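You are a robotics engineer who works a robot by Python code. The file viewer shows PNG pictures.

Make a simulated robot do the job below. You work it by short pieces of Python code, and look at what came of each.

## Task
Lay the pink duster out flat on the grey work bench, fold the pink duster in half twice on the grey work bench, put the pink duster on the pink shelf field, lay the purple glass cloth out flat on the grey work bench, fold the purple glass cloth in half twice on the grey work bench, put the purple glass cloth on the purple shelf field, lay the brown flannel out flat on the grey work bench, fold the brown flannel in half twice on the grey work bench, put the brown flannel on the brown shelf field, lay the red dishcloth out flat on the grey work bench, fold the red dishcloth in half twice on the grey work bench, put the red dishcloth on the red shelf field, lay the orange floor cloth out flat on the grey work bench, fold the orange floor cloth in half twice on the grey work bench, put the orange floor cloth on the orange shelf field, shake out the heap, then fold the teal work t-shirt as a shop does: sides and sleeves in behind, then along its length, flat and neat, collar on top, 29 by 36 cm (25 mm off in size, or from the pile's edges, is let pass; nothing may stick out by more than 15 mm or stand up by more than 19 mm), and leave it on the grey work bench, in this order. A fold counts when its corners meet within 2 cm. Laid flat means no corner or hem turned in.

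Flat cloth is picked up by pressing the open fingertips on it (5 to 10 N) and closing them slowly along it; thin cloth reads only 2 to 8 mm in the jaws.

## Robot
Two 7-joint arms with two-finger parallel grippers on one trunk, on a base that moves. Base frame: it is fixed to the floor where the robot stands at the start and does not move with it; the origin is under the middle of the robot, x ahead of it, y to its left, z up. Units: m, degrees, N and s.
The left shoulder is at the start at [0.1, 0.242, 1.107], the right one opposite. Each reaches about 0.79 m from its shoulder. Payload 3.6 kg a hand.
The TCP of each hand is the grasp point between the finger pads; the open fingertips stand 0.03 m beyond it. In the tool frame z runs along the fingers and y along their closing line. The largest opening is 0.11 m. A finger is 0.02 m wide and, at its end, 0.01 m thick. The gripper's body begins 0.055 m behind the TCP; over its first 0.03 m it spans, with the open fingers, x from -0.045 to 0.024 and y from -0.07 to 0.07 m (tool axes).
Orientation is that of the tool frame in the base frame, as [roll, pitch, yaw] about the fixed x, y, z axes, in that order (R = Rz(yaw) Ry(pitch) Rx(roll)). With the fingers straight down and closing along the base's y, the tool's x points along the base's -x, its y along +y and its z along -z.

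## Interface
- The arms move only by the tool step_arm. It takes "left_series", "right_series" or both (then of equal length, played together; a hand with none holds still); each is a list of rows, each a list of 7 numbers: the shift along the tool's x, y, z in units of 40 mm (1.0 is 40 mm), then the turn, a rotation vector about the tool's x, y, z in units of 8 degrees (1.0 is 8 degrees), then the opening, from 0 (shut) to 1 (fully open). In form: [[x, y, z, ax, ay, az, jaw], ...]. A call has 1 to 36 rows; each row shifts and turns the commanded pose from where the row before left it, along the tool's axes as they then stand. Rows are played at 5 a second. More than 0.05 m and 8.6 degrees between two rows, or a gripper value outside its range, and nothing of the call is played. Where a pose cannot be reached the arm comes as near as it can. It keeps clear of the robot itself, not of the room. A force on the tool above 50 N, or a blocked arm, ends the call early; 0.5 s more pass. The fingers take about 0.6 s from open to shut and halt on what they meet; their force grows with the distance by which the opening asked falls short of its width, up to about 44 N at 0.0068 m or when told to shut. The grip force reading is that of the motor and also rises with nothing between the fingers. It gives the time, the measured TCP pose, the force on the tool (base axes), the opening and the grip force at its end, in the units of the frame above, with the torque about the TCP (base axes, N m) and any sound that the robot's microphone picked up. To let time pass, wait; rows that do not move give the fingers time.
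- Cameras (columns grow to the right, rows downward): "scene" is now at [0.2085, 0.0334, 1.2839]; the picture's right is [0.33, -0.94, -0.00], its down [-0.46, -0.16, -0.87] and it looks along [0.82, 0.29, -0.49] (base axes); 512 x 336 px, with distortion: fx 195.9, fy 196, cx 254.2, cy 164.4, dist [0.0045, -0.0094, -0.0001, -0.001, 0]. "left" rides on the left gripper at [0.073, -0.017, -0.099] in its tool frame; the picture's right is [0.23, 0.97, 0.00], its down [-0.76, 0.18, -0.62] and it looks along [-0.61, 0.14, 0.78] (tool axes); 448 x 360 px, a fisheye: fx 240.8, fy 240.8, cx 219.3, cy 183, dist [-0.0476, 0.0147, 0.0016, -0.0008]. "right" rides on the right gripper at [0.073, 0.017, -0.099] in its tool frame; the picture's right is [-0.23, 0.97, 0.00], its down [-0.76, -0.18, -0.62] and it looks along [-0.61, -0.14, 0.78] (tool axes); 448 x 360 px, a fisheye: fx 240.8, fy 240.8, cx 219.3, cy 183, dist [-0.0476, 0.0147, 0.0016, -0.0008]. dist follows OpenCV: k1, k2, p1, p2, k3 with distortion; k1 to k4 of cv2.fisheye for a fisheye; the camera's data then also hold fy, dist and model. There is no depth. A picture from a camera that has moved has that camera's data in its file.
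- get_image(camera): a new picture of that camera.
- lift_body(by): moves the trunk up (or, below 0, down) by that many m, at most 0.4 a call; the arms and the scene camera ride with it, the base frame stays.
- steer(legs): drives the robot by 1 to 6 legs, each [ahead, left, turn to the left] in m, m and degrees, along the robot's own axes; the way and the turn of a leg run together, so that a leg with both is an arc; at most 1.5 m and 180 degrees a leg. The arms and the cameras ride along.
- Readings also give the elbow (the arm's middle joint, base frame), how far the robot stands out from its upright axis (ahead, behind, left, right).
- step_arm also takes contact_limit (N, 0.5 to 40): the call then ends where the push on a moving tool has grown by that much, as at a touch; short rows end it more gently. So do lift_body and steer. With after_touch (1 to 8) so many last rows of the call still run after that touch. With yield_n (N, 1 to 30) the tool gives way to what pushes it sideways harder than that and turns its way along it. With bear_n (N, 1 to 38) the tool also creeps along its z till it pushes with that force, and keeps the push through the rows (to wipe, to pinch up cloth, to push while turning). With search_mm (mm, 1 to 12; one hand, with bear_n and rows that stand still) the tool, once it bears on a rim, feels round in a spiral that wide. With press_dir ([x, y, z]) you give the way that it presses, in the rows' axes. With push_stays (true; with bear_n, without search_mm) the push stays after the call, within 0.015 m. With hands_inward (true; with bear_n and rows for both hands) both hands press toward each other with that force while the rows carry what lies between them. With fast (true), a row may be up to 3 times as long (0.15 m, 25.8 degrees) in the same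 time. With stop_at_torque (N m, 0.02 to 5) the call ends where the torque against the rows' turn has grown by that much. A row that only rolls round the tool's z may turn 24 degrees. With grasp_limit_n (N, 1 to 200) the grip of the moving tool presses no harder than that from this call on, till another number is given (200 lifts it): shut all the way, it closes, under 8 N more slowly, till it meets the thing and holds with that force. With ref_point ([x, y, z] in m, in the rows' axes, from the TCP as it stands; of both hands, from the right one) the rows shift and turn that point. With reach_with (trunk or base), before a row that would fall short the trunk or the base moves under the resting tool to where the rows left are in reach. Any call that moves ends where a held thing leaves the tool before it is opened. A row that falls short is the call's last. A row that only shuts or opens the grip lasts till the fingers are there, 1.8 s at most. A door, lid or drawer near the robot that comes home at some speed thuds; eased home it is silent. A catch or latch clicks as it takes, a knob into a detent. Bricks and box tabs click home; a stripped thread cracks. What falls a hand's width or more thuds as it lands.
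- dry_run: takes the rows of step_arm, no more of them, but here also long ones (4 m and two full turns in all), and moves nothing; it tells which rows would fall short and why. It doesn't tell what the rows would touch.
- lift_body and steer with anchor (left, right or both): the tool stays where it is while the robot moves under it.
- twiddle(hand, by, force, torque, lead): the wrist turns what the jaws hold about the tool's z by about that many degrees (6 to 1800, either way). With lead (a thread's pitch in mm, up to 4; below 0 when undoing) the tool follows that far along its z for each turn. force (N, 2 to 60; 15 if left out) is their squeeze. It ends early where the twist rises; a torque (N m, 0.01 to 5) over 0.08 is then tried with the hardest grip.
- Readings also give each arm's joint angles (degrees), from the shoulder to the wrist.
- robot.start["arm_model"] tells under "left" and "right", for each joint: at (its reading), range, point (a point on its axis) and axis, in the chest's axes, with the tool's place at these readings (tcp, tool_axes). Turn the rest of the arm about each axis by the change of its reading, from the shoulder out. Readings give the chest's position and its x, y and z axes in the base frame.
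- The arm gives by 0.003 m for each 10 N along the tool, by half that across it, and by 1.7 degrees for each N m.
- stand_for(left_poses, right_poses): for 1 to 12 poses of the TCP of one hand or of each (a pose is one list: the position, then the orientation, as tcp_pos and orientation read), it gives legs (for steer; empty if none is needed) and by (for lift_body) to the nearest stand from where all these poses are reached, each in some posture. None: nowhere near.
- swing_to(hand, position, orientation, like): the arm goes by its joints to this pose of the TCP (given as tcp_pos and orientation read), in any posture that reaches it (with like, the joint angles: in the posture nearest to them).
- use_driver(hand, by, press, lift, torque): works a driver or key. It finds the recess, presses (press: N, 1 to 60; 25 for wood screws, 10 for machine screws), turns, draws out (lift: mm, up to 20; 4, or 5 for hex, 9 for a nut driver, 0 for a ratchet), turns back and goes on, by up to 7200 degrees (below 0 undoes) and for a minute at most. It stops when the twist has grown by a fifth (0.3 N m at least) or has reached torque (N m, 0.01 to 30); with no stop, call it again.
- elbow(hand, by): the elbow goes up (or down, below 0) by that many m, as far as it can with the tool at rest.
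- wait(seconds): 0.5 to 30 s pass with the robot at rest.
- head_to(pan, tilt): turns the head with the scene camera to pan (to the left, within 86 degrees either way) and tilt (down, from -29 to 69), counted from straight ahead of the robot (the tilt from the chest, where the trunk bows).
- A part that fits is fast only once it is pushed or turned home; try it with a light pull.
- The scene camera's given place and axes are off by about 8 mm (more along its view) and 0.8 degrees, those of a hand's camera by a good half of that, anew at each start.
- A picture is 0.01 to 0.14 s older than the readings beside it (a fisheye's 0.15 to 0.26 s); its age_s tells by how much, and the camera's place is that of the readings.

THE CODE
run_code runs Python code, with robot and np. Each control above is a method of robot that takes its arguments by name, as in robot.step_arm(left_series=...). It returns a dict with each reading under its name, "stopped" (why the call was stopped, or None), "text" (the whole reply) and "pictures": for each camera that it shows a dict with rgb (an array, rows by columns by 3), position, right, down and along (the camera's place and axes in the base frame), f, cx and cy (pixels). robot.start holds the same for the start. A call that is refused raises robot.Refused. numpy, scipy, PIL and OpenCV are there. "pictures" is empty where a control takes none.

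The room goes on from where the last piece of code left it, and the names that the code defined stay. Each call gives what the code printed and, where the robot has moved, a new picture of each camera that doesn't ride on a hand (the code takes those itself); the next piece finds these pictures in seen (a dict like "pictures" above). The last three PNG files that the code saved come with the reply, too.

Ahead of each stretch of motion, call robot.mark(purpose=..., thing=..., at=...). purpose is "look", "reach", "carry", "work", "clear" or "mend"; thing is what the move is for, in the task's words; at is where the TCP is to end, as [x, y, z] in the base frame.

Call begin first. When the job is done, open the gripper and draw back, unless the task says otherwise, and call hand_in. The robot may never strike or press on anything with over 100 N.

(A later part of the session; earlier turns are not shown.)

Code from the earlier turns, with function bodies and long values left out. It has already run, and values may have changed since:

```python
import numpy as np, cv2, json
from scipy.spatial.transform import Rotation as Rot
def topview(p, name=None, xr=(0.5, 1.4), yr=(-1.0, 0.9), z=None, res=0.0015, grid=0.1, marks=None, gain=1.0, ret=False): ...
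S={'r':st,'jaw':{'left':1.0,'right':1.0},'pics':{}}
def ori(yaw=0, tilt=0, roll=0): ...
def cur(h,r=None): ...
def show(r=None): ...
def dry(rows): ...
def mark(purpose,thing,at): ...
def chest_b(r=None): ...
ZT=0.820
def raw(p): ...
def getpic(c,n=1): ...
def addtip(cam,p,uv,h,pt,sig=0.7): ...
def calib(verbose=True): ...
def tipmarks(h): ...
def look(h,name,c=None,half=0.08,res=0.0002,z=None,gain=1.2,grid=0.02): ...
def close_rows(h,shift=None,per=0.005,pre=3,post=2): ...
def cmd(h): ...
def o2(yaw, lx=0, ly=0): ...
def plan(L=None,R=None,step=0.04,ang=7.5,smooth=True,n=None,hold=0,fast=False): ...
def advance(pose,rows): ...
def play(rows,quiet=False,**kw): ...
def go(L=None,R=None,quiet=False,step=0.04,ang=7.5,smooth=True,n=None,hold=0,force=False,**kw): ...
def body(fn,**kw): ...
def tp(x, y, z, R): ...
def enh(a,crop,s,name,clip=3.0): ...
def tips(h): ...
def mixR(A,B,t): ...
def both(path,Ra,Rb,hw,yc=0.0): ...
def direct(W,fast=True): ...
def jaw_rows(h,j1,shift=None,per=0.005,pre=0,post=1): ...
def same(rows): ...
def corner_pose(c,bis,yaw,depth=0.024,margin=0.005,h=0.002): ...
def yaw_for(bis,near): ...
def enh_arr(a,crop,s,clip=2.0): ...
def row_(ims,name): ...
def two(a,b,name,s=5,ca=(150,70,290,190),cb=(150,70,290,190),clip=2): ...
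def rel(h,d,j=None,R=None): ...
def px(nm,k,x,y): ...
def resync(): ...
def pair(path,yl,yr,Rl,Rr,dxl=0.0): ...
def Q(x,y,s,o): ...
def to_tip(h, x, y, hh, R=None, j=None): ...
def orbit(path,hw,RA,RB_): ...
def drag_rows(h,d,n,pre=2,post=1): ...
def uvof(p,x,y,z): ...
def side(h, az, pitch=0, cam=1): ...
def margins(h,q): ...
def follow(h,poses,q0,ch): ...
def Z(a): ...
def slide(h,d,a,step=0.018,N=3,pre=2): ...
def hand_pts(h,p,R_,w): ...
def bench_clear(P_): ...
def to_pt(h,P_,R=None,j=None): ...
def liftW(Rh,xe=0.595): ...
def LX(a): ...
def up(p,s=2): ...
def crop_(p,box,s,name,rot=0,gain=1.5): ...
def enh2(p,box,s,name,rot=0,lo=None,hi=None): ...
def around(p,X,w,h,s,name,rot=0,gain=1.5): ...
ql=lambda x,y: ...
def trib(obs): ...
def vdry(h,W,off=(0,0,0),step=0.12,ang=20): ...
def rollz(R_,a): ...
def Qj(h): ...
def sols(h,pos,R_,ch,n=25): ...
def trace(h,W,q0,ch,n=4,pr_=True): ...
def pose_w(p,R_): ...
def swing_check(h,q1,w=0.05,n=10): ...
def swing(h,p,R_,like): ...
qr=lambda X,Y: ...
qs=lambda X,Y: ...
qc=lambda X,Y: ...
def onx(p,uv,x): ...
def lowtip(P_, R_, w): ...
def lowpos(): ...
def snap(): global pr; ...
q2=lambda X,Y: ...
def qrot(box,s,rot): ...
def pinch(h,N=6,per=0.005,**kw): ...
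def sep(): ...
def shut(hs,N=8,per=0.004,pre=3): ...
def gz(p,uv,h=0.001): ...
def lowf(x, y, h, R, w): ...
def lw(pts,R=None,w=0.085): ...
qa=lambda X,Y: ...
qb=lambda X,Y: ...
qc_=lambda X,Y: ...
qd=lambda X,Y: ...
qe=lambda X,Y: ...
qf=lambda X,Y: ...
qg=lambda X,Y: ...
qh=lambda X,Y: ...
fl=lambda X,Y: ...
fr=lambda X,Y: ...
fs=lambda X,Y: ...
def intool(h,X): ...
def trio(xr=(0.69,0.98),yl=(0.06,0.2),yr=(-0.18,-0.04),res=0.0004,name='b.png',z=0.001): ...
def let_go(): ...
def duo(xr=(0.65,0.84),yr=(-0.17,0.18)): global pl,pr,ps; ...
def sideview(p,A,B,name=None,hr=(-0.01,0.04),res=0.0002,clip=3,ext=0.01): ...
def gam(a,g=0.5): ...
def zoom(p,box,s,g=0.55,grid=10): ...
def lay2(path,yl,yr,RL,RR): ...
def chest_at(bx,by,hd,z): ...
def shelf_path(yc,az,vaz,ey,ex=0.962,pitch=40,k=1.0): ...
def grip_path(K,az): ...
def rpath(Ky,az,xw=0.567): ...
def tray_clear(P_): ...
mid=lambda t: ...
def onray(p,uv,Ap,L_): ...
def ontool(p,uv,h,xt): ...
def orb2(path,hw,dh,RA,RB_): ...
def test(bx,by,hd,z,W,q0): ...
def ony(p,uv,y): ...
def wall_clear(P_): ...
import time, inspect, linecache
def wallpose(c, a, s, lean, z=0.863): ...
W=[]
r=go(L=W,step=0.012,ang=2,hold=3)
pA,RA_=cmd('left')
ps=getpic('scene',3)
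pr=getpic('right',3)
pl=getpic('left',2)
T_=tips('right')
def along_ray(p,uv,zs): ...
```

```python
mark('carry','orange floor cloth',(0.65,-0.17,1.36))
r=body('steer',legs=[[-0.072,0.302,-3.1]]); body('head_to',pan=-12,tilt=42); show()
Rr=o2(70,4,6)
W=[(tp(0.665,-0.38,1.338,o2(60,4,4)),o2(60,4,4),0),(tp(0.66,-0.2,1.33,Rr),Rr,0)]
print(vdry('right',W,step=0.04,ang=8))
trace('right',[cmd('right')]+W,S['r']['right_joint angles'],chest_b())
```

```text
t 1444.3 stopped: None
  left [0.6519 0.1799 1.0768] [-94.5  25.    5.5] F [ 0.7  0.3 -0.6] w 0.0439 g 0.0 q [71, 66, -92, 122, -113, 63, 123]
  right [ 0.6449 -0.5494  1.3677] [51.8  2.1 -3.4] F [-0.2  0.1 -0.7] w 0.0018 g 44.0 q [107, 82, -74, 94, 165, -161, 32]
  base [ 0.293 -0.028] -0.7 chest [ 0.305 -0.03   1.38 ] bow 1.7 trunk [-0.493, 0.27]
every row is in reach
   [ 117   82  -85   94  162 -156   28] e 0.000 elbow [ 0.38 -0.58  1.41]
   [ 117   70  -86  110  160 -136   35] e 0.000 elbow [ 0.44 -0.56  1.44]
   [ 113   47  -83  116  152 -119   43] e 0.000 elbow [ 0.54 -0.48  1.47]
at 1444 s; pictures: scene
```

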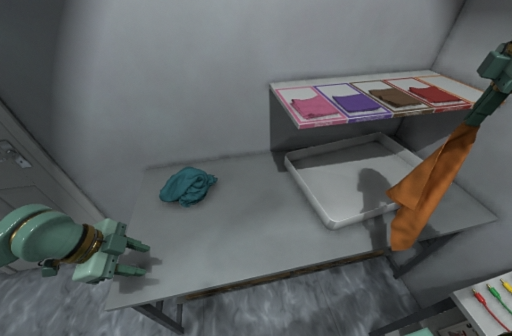

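```python
Rr=o2(150,4,4)
W=[(tp(0.655,-0.38,1.335,o2(95,4,4)),o2(95,4,4),0),(tp(0.66,-0.2,1.33,Rr),Rr,0)]
RL=ori(275,62)
Lw=[(tp(0.65,0.13,1.05,ori(270,45)),ori(270,45),0.42),(tp(0.645,0.04,1.06,RL),RL,0.42)]
mark('carry','orange floor cloth',W[-1][0])
go(L=Lw,R=W,step=0.035,hold=8); body('head_to',pan=-15,tilt=42)
time.sleep(1.5)
ps=getpic('scene',2); pl=getpic('left',1); pr=getpic('right',1)
zoom(ps,(190,60,360,260),5,0.6,10).save('a.png'); zoom(pl,(60,0,400,280),3.2,0.55,20).save('b.png'); zoom(pr,(120,0,330,170),5,0.5,10).save('c.png')
```

```text
t 1449.8 stopped: None
  left [0.6432 0.0669 1.0768] [-85.   62.   -0.3] F [-0.6  0.4 -0.4] w 0.0457 g 0.1 q [49, 58, -81, 116, -75, 31, 108]
  right [ 0.6586 -0.2013  1.3586] [149.8  -1.4  -5.7] F [ 0.4 -0.3  0.2] w 0.0018 g 43.5 q [105, 44, -72, 116, 157, -132, -26]
  base [ 0.293 -0.028] -0.7 chest [ 0.305 -0.028  1.378] bow 1.8 trunk [-0.493, 0.27]
at 1453 s; pictures: scene, a.png, b.png, c.png
```

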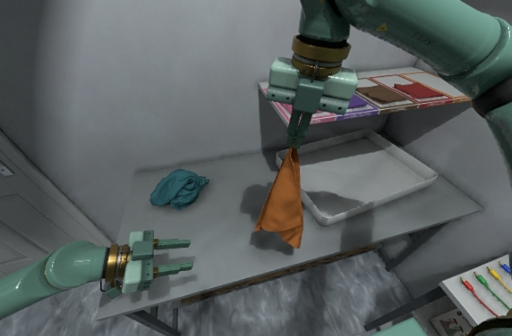

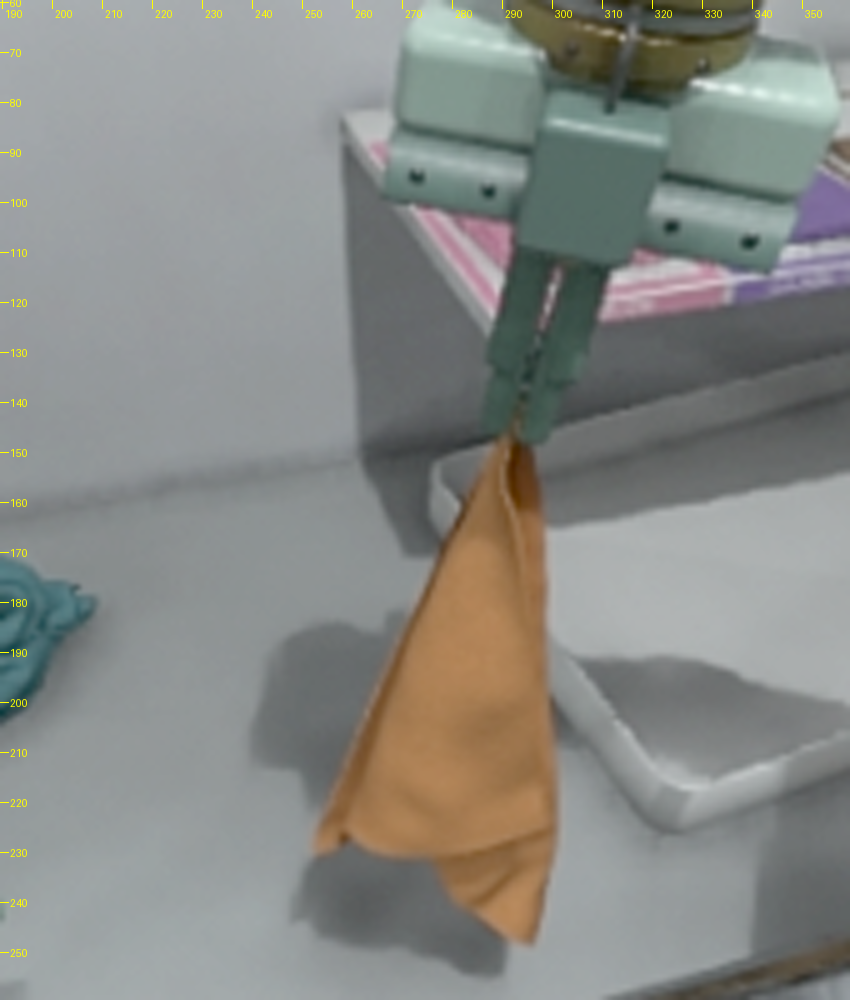

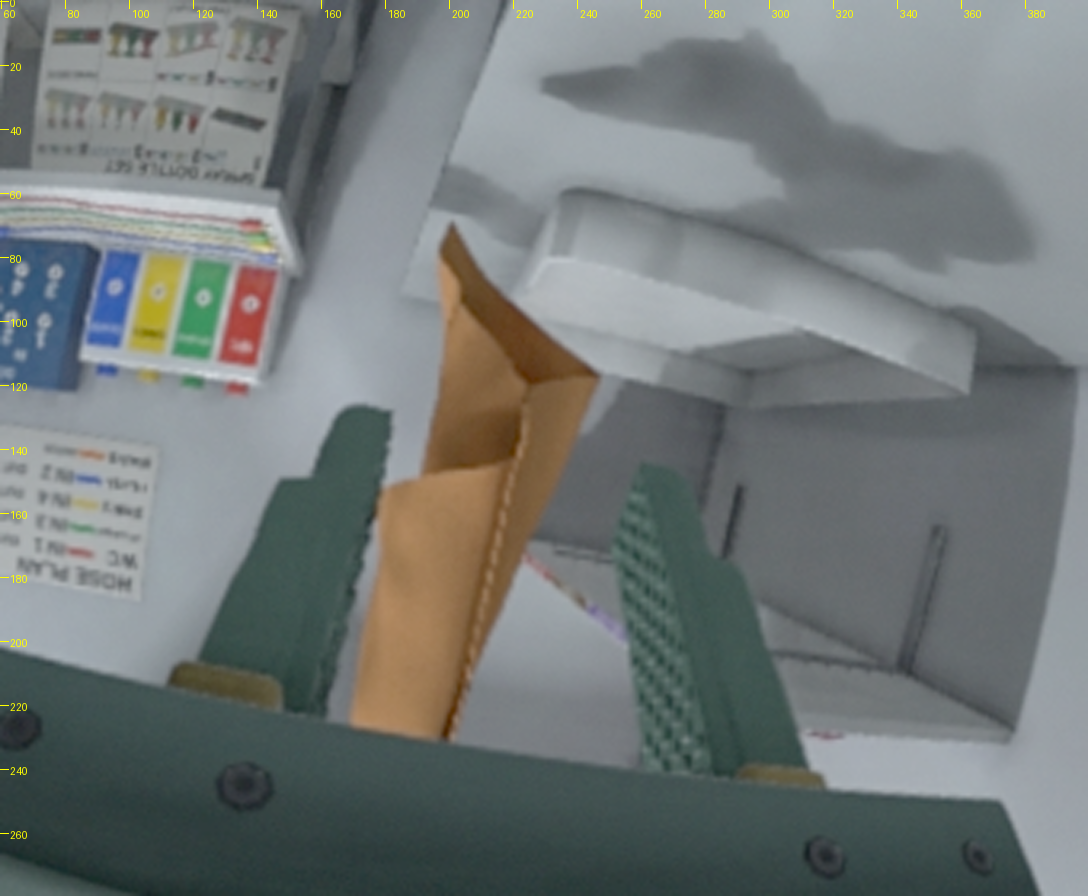

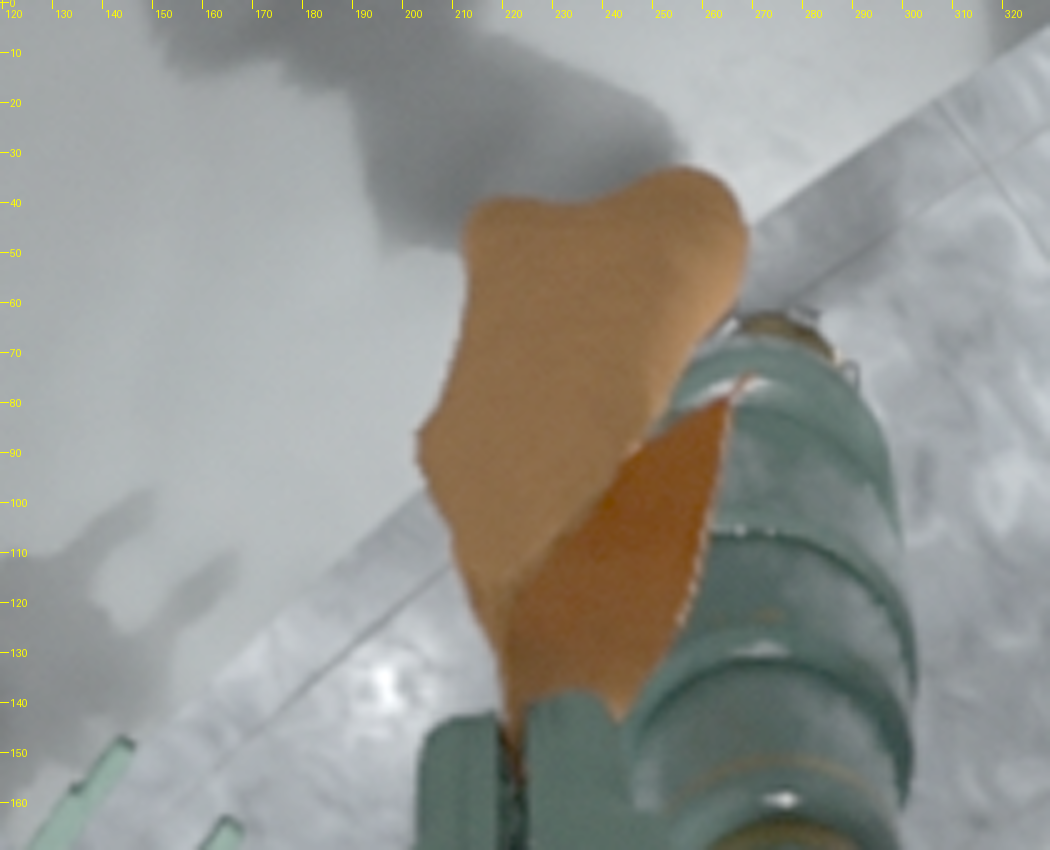

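```python
T_=tips('right'); print(T_)
A_,e=trib([(ps,(252.5,230)),(pl,(224,120)),(pr,(203,88))]); print('A',A_,e,np.linalg.norm(A_-T_))
F_,e=trib([(pl,(246,117)),(pr,(213,42))]); print('fold',F_,e,np.linalg.norm(F_-T_),np.linalg.norm(F_-A_))
C_,e=trib([(ps,(296,248)),(pl,(201,68))]); print('C',C_,e,np.linalg.norm(C_-T_))
B_,e=trib([(ps,(300,224)),(pr,(269,74))]); print('B',B_,e,np.linalg.norm(B_-T_))
B2,e=trib([(ps,(258,226)),(pl,(219,144))]); print('Bfold',B2,e,np.linalg.norm(B2-T_))
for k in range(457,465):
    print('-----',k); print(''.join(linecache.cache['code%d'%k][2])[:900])
```

```text
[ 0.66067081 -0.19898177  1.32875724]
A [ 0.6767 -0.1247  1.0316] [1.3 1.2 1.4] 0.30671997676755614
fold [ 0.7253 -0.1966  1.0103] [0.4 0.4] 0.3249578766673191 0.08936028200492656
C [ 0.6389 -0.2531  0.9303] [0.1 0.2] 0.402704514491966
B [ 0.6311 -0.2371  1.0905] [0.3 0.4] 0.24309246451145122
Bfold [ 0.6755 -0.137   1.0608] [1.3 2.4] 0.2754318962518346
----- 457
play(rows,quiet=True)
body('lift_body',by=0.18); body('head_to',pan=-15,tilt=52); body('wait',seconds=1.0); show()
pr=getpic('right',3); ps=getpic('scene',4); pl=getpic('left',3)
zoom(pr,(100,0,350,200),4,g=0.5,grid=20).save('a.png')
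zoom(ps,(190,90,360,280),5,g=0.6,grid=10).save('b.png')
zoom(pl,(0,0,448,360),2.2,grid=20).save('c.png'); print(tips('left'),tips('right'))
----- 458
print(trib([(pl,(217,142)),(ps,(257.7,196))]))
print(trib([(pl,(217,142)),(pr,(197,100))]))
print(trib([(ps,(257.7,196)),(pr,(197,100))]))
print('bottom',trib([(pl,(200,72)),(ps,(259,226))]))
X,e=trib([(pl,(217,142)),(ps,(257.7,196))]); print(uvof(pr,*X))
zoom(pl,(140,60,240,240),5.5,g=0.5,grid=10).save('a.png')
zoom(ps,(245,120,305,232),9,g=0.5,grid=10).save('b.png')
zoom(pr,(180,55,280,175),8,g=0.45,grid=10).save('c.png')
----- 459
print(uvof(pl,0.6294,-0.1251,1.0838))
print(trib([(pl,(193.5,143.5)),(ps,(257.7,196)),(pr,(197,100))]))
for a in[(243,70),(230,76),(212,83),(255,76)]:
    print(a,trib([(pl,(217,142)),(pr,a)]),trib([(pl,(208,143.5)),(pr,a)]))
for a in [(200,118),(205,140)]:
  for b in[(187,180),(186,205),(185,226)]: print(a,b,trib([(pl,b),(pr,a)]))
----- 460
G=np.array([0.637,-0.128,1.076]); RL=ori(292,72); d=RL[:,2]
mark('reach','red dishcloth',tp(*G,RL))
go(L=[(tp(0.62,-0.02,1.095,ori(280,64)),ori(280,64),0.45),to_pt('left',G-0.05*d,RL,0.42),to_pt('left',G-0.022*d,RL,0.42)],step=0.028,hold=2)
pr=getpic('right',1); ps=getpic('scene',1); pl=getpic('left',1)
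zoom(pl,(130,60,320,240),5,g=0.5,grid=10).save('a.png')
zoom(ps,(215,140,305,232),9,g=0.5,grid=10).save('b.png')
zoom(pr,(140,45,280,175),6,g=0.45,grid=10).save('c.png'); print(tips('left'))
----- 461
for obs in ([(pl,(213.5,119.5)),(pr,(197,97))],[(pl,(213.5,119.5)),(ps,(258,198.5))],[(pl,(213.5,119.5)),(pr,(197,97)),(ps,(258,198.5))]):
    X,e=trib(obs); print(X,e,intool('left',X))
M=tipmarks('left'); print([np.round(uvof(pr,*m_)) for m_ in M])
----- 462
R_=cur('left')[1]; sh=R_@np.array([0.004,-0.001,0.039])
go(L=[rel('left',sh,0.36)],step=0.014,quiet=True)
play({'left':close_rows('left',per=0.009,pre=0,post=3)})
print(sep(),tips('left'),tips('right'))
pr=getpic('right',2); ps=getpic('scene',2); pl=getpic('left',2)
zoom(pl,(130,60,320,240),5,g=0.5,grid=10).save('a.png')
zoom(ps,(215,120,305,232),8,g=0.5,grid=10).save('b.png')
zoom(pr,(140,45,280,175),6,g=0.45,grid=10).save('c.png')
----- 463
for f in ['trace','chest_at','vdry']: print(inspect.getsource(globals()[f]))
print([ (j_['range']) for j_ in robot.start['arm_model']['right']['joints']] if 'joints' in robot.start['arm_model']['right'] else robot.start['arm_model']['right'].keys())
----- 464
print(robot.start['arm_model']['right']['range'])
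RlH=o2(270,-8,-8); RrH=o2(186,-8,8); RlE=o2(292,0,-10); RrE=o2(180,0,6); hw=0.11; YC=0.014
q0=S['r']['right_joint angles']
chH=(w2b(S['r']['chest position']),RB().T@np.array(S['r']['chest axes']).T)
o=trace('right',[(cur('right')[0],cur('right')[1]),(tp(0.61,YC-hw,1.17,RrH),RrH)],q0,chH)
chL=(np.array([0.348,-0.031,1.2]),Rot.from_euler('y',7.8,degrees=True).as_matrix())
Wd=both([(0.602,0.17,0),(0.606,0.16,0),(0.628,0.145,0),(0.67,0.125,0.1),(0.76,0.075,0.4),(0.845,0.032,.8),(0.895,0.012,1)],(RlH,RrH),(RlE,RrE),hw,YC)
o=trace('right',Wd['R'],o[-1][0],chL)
at 1453 s; pictures: none, as the robot has not moved
```

```python
RL=ori(297,72); d=RL[:,2]
G=A_+np.array([0,0,0.006])
mark('reach','orange floor cloth',tp(*(G+0.02*d),RL))
go(L=[(tp(*(G-0.09*d+np.array([0.006,0,-0.012])),ori(288,68)),ori(288,68),0.42),to_pt('left',G-0.05*d,RL,0.42),to_pt('left',G-0.018*d,RL,0.42)],step=0.028,hold=2)
pr=getpic('right',1); ps=getpic('scene',1); pl=getpic('left',1)
zoom(pl,(130,40,320,240),5,g=0.5,grid=10).save('a.png')
zoom(ps,(205,160,310,262),9,g=0.5,grid=10).save('b.png')
zoom(pr,(140,25,280,155),6,g=0.45,grid=10).save('c.png'); print(tips('left'))
```

```text
t 1455.4 stopped: None
  left [ 0.6534 -0.085   1.0533] [-62.7  72.   -0.3] F [-0.4 -0.  -0.2] w 0.0457 g 0.1 q [13, 23, -52, 111, -152, 32, 158]
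  right [ 0.6585 -0.201   1.3588] [149.8  -1.4  -5.7] F [ 0.3 -0.5 -0.4] w 0.0018 g 43.9 q [104, 44, -72, 116, 156, -132, -26]
  base [ 0.293 -0.028] -0.7 chest [ 0.304 -0.029  1.38 ] bow 1.7 trunk [-0.493, 0.27]
[ 0.66639393 -0.11040138  1.04402962]
at 1456 s; pictures: scene, a.png, b.png, c.png
```

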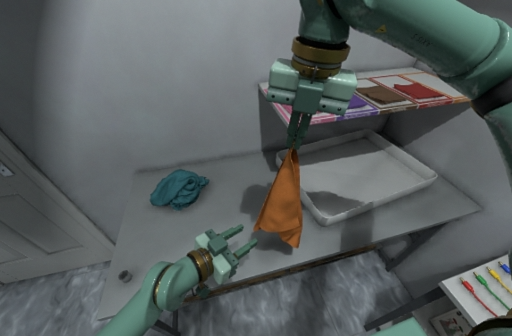

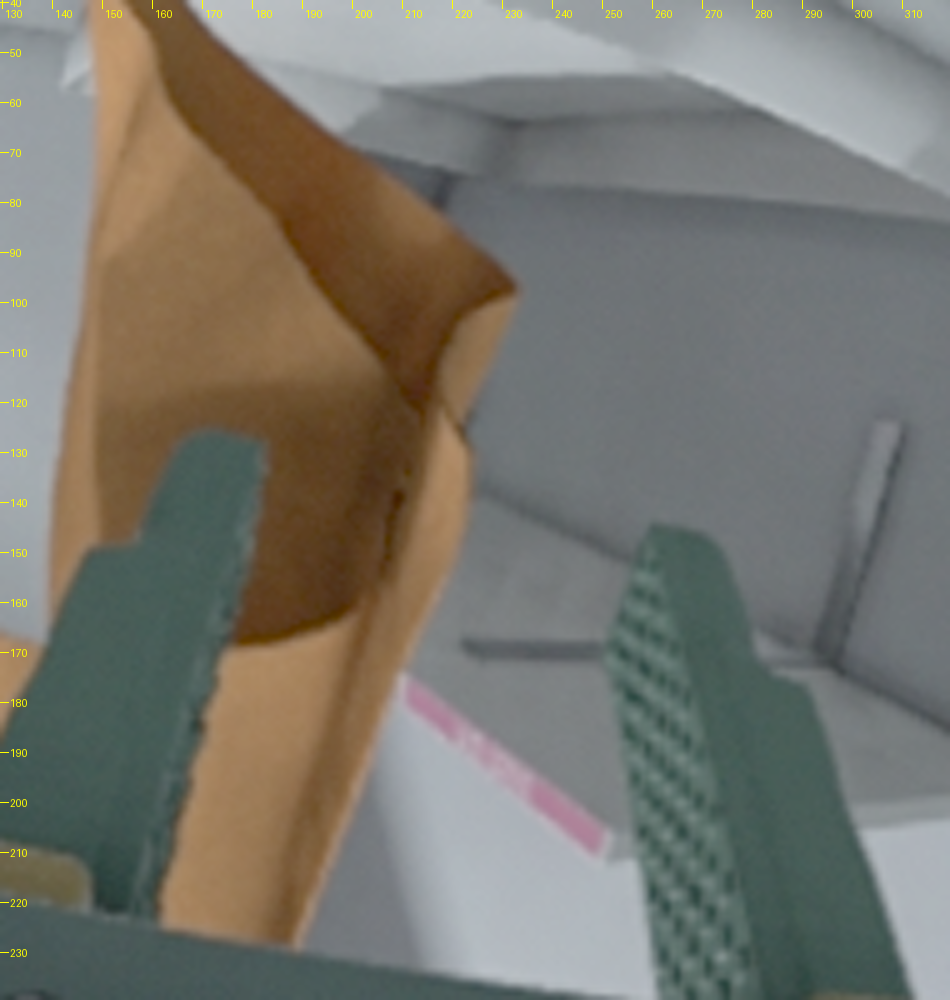

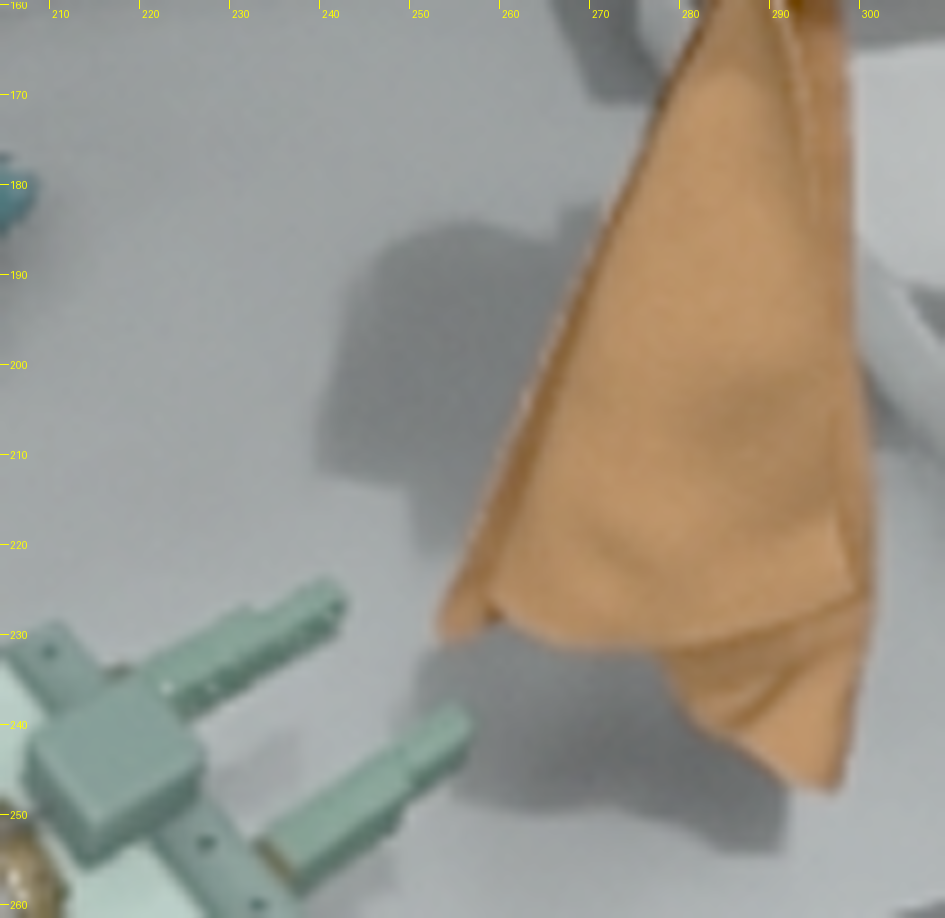

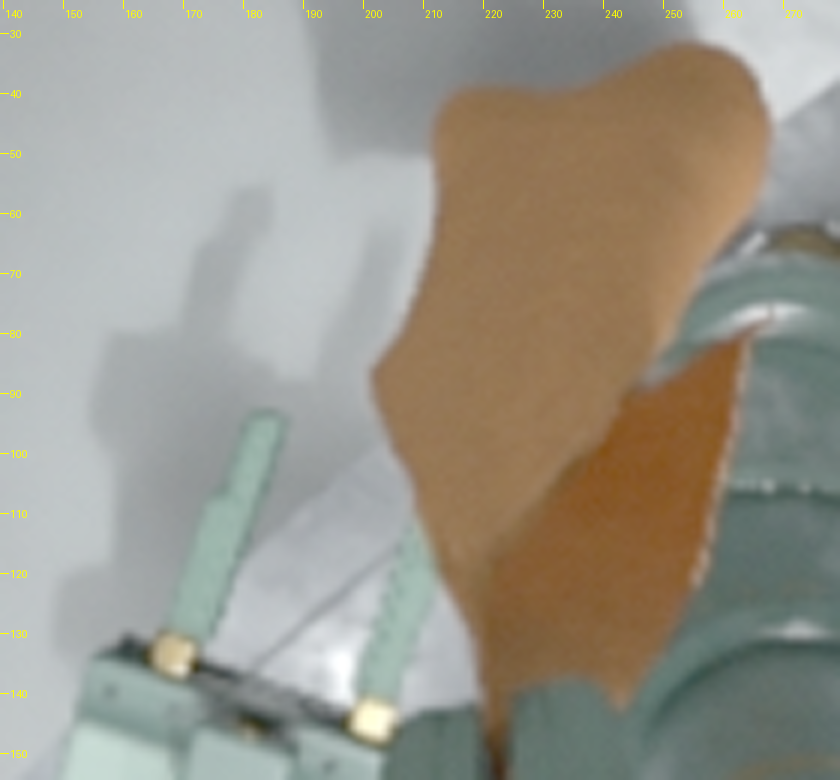

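```python
for obs in ([(pl,(223.5,130)),(pr,(202,87))],[(pl,(223.5,130)),(ps,(253.5,230.5))],[(pl,(223.5,130)),(pr,(202,87)),(ps,(253.5,230.5))]):
    X,e=trib(obs); print(X,e,intool('left',X))
M=tipmarks('left'); print([np.round(uvof(pr,*m_)) for m_ in M]); print([np.round(uvof(ps,*m_)) for m_ in M])
print(trib([(pl,(200,162)),(ps,(259,226.5))]), intool('left',trib([(pl,(200,162)),(ps,(259,226.5))])[0]))
```

```text
[ 0.6769 -0.1264  1.0336] [0.6 0.2] [0.004  0.0021 0.0213]
[ 0.6771 -0.1267  1.0337] [0.8 0.2] [0.0038 0.0022 0.0216]
[ 0.6771 -0.1265  1.0338] [1.  0.2 0.2] [0.0038 0.0022 0.0214]
[array([188.,  94.]), array([183.,  92.]), array([187.,  94.]), array([181.,  92.]), array([211., 102.]), array([216., 104.]), array([211., 102.]), array([216., 104.])]
[array([243., 231.]), array([240., 228.]), array([244., 226.]), array([242., 223.]), array([254., 242.]), array([256., 245.]), array([255., 237.]), array([258., 240.])]
(array([ 0.6707, -0.1397,  1.0608]), array([0.8, 0.2])) [-0.0246 -0.0095  0.0215]
at 1456 s; pictures: none, as the robot has not moved
```

```python
R_=cur('left')[1]; sh=R_@np.array([-0.002,0.002,0.041])
go(L=[rel('left',sh,0.36)],step=0.014,quiet=True)
play({'left':close_rows('left',per=0.009,pre=0,post=3)})
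print(sep(),tips('left'),tips('right'))
pr=getpic('right',2); ps=getpic('scene',2); pl=getpic('left',2)
zoom(pl,(130,60,320,240),5,g=0.5,grid=10).save('a.png')
zoom(ps,(215,140,315,262),8,g=0.5,grid=10).save('b.png')
zoom(pr,(140,25,280,155),6,g=0.45,grid=10).save('c.png')
```

```text
t 1458.8 stopped: None
  left [ 0.6736 -0.1207  1.0432] [-62.1  72.1  -1. ] F [-0.   0.1  0.5] w 0.002 g 44.0 q [12, 12, -47, 102, -148, 36, 145]
  right [ 0.6586 -0.2013  1.3586] [149.7  -1.4  -5.7] F [ 0.1 -0.3  0.2] w 0.0018 g 44.2 q [104, 44, -72, 116, 156, -132, -26]
  base [ 0.293 -0.028] -0.7 chest [ 0.306 -0.03   1.378] bow 1.7 trunk [-0.493, 0.27]
0.30059471407430366 [ 0.6864572  -0.14621313  1.03398071] [ 0.660686   -0.19912646  1.32875724]
at 1459 s; pictures: scene, a.png, b.png, c.png
```

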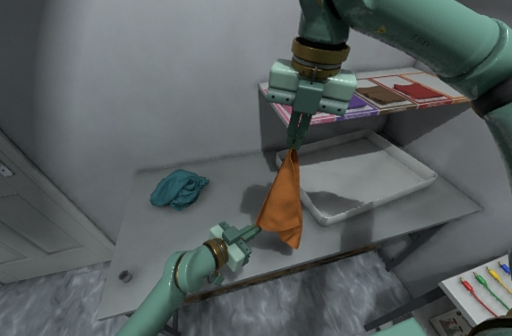

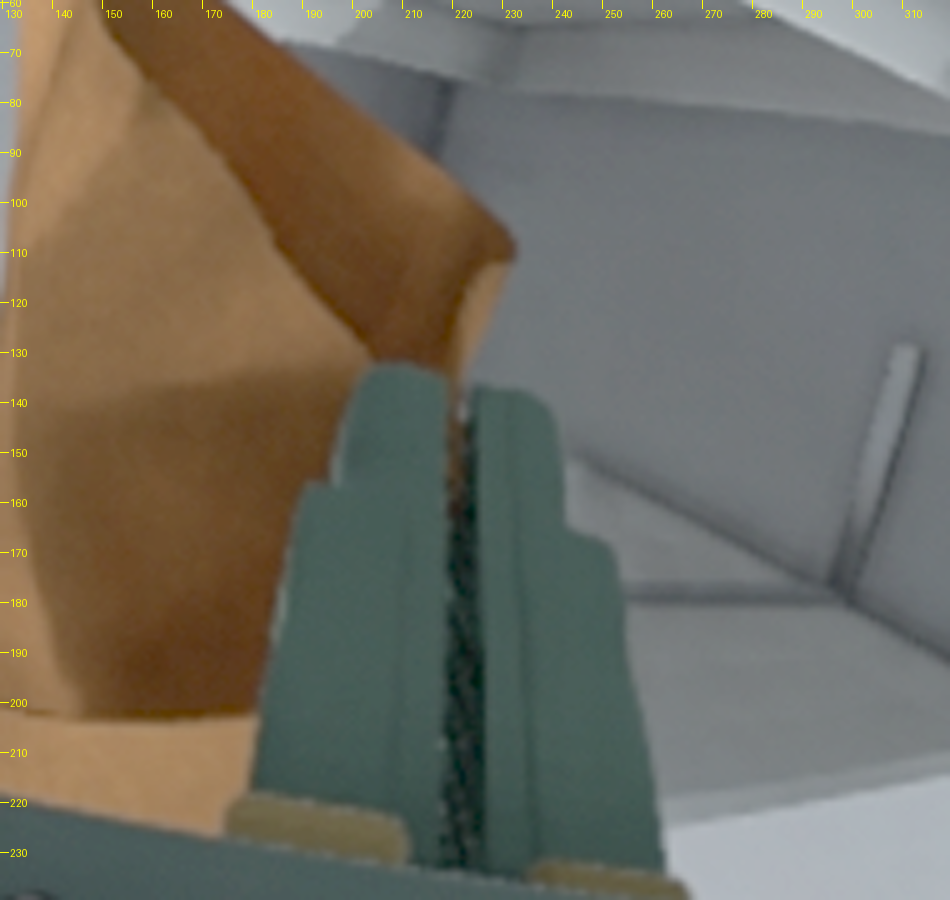

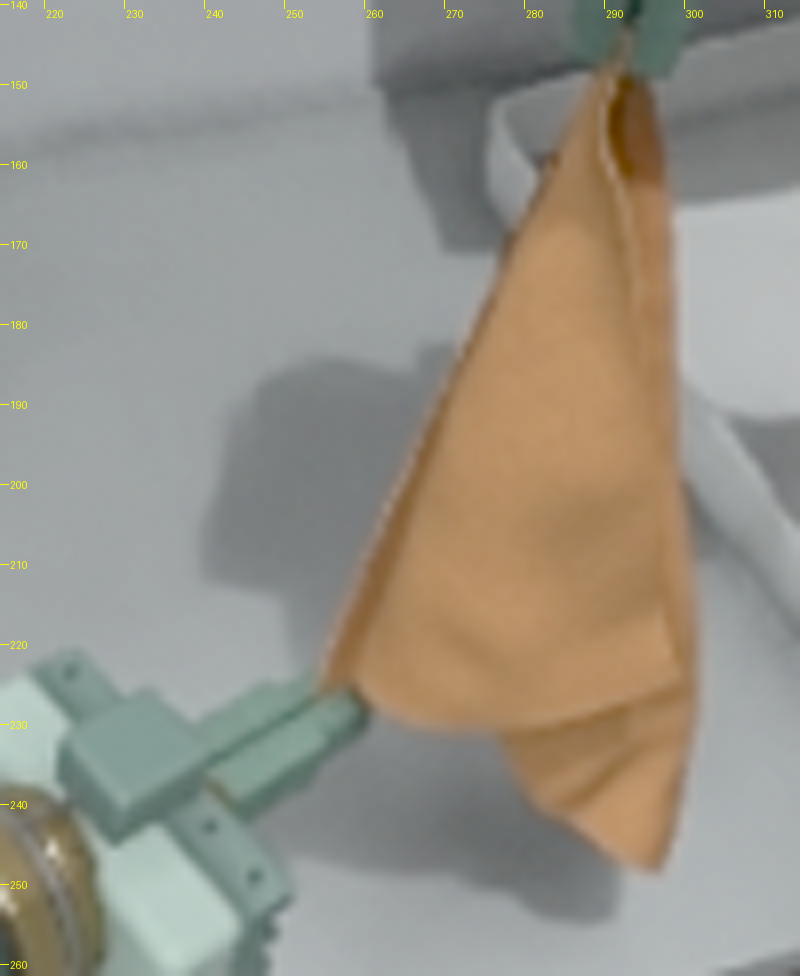

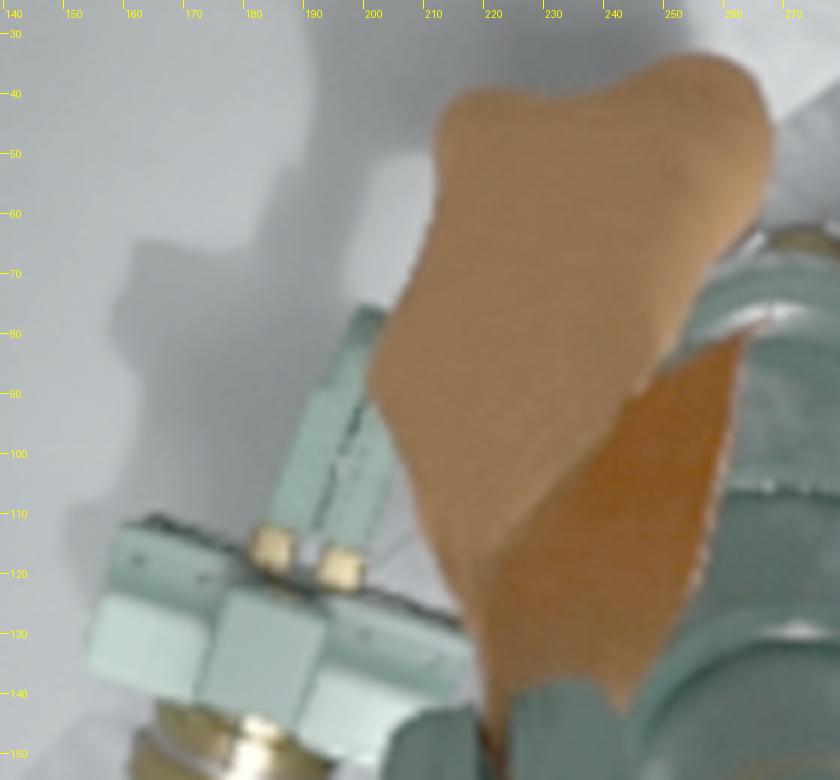

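```python
print(robot.start['arm_model']['right']['range'])
RlH=o2(270,-8,-8); RrH=o2(250,-8,8); RlE=o2(292,0,-10); RrE=o2(242,0,9); hw=0.148; YC=-0.005
C0=(tips('left')+tips('right'))/2; d0=(tips('left')-tips('right')); d0/=np.linalg.norm(d0)
Lw=[];Rw=[]
for t in(0.25,0.5,0.75,1.0):
    c=C0*(1-t)+np.array([0.603,YC,1.185])*t
    a=t*np.pi/2; d=d0*np.cos(a)+np.array([0,1,0])*np.sin(a); d*=0.144/np.linalg.norm(d)
    Rl_=mixR(cmd('left')[1],RlH,t); Rr_=mixR(cmd('right')[1],RrH,t)
    Lw.append((tp(*(c+d),Rl_),Rl_,0)); Rw.append((tp(*(c-d),Rr_),Rr_,0))
print(dry(plan(L=Lw,R=Rw,step=0.03)))
o=trace('right',[cmd('right')]+Rw,S['r']['right_joint angles'],chest_b())
chL=(np.array([0.348,-0.031,1.2]),Rot.from_euler('y',7.8,degrees=True).as_matrix())
Wd=both([(0.603,0.185,0),(0.606,0.16,0),(0.628,0.145,0),(0.67,0.125,0.1),(0.76,0.075,0.4),(0.855,0.032,.8),(0.912,0.012,1)],(RlH,RrH),(RlE,RrE),hw,YC)
o=trace('right',Wd['R'],o[-1][0],chL)
```

```text
[[-66.0, 170.0], [-23.0, 147.0], [-147.0, 147.0], [2.0, 144.0], [-164.0, 164.0], [-164.0, 164.0], [-172.0, 172.0]]
every row is in reach
   [ 105   44  -72  116  157 -132  -26] e 0.000 elbow [ 0.56 -0.47  1.44]
   [  94   46  -63  121  157 -135  -47] e 0.000 elbow [ 0.56 -0.48  1.4 ]
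   [  83   45  -56  124  157 -139  -67] e 0.000 elbow [ 0.56 -0.48  1.36]
   [  72   40  -51  126  156 -144  -84] e 0.000 elbow [ 0.57 -0.46  1.31]
   [  61   32  -51  126  154 -152 -100] e 0.000 elbow [ 0.57 -0.42  1.25]
   [  66   34  -51  136  154 -149  -94] e 0.000 elbow [ 0.61 -0.43  1.07]
   [  61   34  -50  135  150 -151  -96] e 0.000 elbow [ 0.59 -0.43  1.05]
   [  58   33  -49  130  148 -154 -100] e 0.000 elbow [ 0.59 -0.42  1.04]
   [  54   30  -46  122  144 -159 -105] e 0.000 elbow [ 0.58 -0.41  1.02]
   [  48   18  -36  100  125 -162 -124] e 0.000 elbow [ 0.58 -0.35  0.98]
   [  49   -3  -12   73   76 -148 -166] e 0.000 elbow [ 0.59 -0.25  0.98]
   [  70   15  -62   57   95 -104 -170] e 0.025 elbow [ 0.65 -0.33  1.07]
at 1459 s; pictures: scene
```

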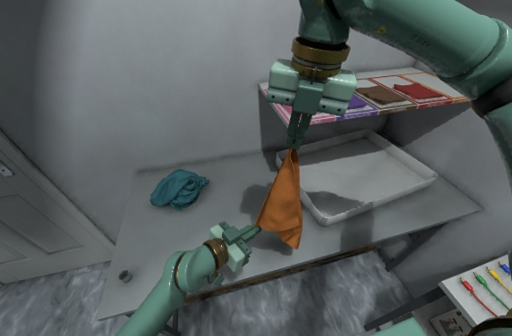

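```python
RrH=o2(238,-8,8); RrE=o2(220,2,7)
Lw=[];Rw=[]
for t in(0.25,0.5,0.75,1.0):
    c=C0*(1-t)+np.array([0.603,YC,1.185])*t
    a=t*np.pi/2; d=d0*np.cos(a)+np.array([0,1,0])*np.sin(a); d*=(0.148-0.004*t)/np.linalg.norm(d)
    Rl_=mixR(cmd('left')[1],RlH,t); Rr_=mixR(cmd('right')[1],RrH,t)
    Lw.append((tp(*(c+d),Rl_),Rl_,0)); Rw.append((tp(*(c-d),Rr_),Rr_,0))
mark('carry','orange floor cloth',[0.91,-0.15,0.86])
go(L=Lw,R=Rw,step=0.03,hold=3); body('head_to',pan=5,tilt=45)
pr=getpic('right',1); ps=getpic('scene',1); pl=getpic('left',1)
zoom(pl,(100,20,360,240),4,g=0.5,grid=20).save('a.png')
zoom(ps,(120,110,410,336),4,g=0.5,grid=20).save('b.png')
zoom(pr,(60,0,380,240),3.5,g=0.45,grid=20).save('c.png')
```

```text
t 1462.2 stopped: None
  left [0.6086 0.1448 1.2179] [-89.1   8.2  -8. ] F [-0.2 -0.5  0. ] w 0.002 g 44.2 q [71, 49, -60, 129, -128, 128, 124]
  right [ 0.6063 -0.152   1.2142] [-122.6   -2.9  -11.2] F [ 0.5 -0.6 -0.4] w 0.0018 g 44.1 q [69, 37, -60, 126, 143, -134, -102]
  base [ 0.293 -0.028] -0.7 chest [ 0.305 -0.03   1.376] bow 1.8 trunk [-0.493, 0.27]
at 1464 s; pictures: scene, a.png, b.png, c.png
```

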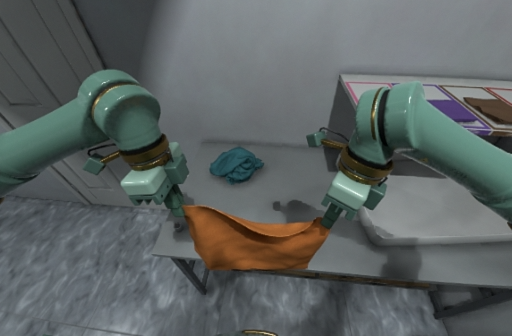

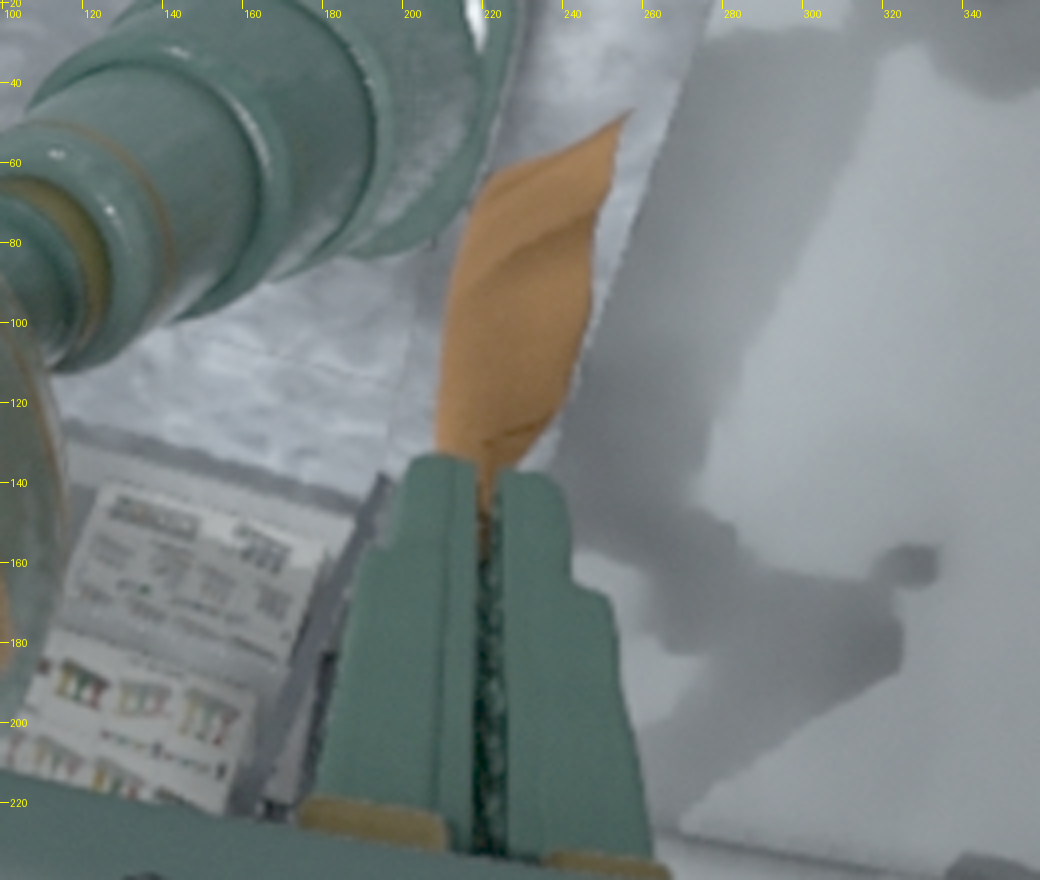

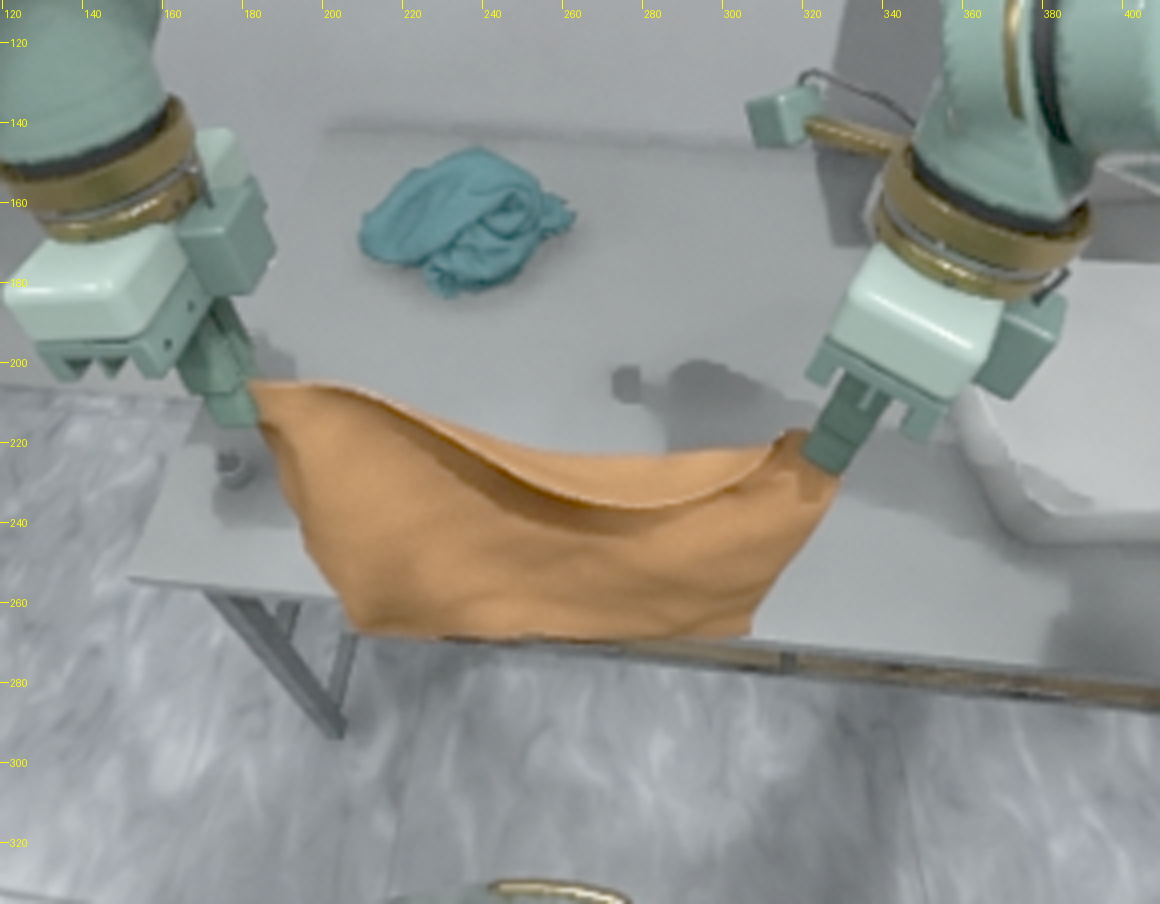

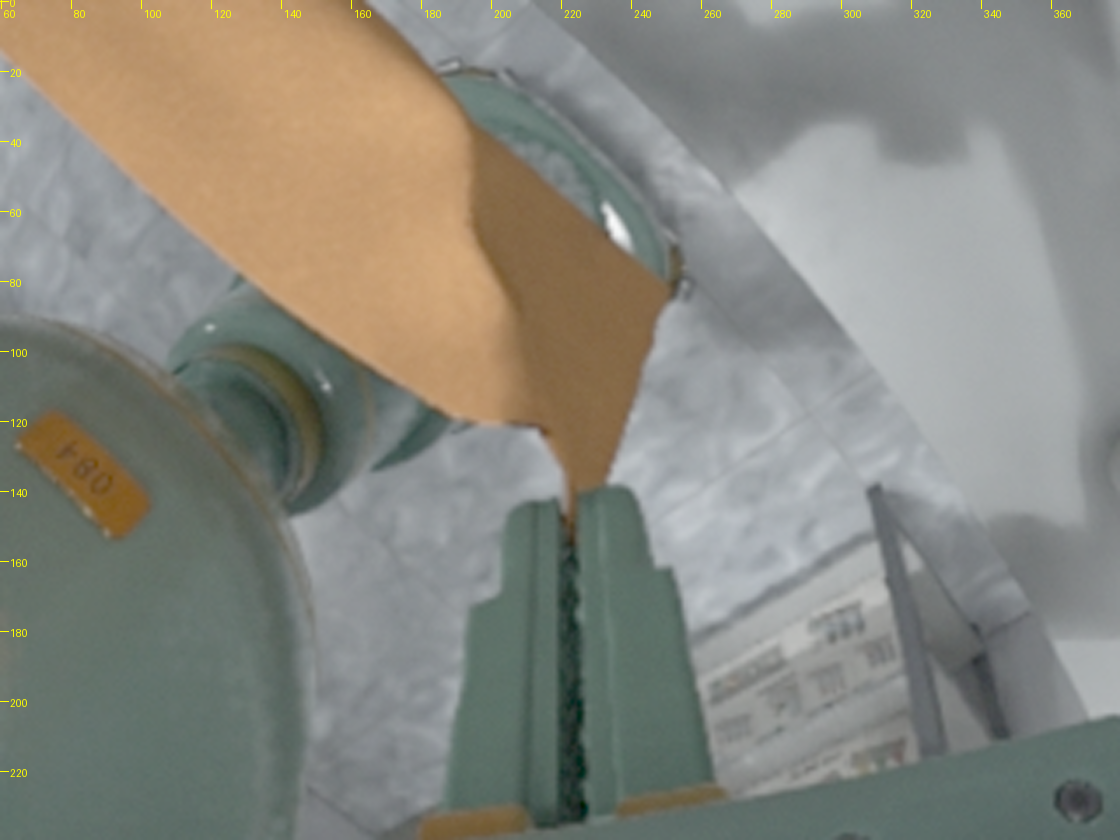

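```python
hw=0.152
body('lift_body',by=-0.18)
Wd=both([(0.606,0.165,0)],(RlH,RrH),(RlE,RrE),hw,YC)
r=go(**Wd,step=0.012,hold=3)
print(r['left_mean force'],r['right_mean force'])
pr=getpic('right',1); ps=getpic('scene',1); pl=getpic('left',1)
zoom(ps,(120,110,410,336),4,g=0.5,grid=20).save('b.png')
zoom(pr,(0,0,380,240),3,g=0.45,grid=20).save('c.png')
print(trib([(ps,(0,0)),(pr,(0,0))]) if False else '')
Wd=both([(0.628,0.147,0),(0.67,0.125,0.1),(0.76,0.075,0.4),(0.855,0.032,.8),(0.912,0.012,1)],(RlH,RrH),(RlE,RrE),hw,YC)
print(dry(plan(**Wd,step=0.028)))
```

```text
t 1468.7 stopped: None
  left [0.6101 0.1511 1.0145] [-89.4   7.8  -7.9] F [-0.5 -0.3  0.6] w 0.002 g 43.9 q [73, 53, -62, 137, -128, 123, 129]
  right [ 0.6111 -0.1607  1.0141] [-122.    -2.5  -10.7] F [-0.9 -0.  -0.2] w 0.0018 g 44.0 q [84, 44, -74, 134, 133, -115, -111]
  base [ 0.293 -0.028] -0.7 chest [ 0.343 -0.029  1.2  ] bow 7.8 trunk [-0.313, 0.45]
[-0.12, -0.16, 0.27] [-0.05, 0.09, -0.22]

every row is in reach
at 1469 s; pictures: scene, b.png, c.png
```

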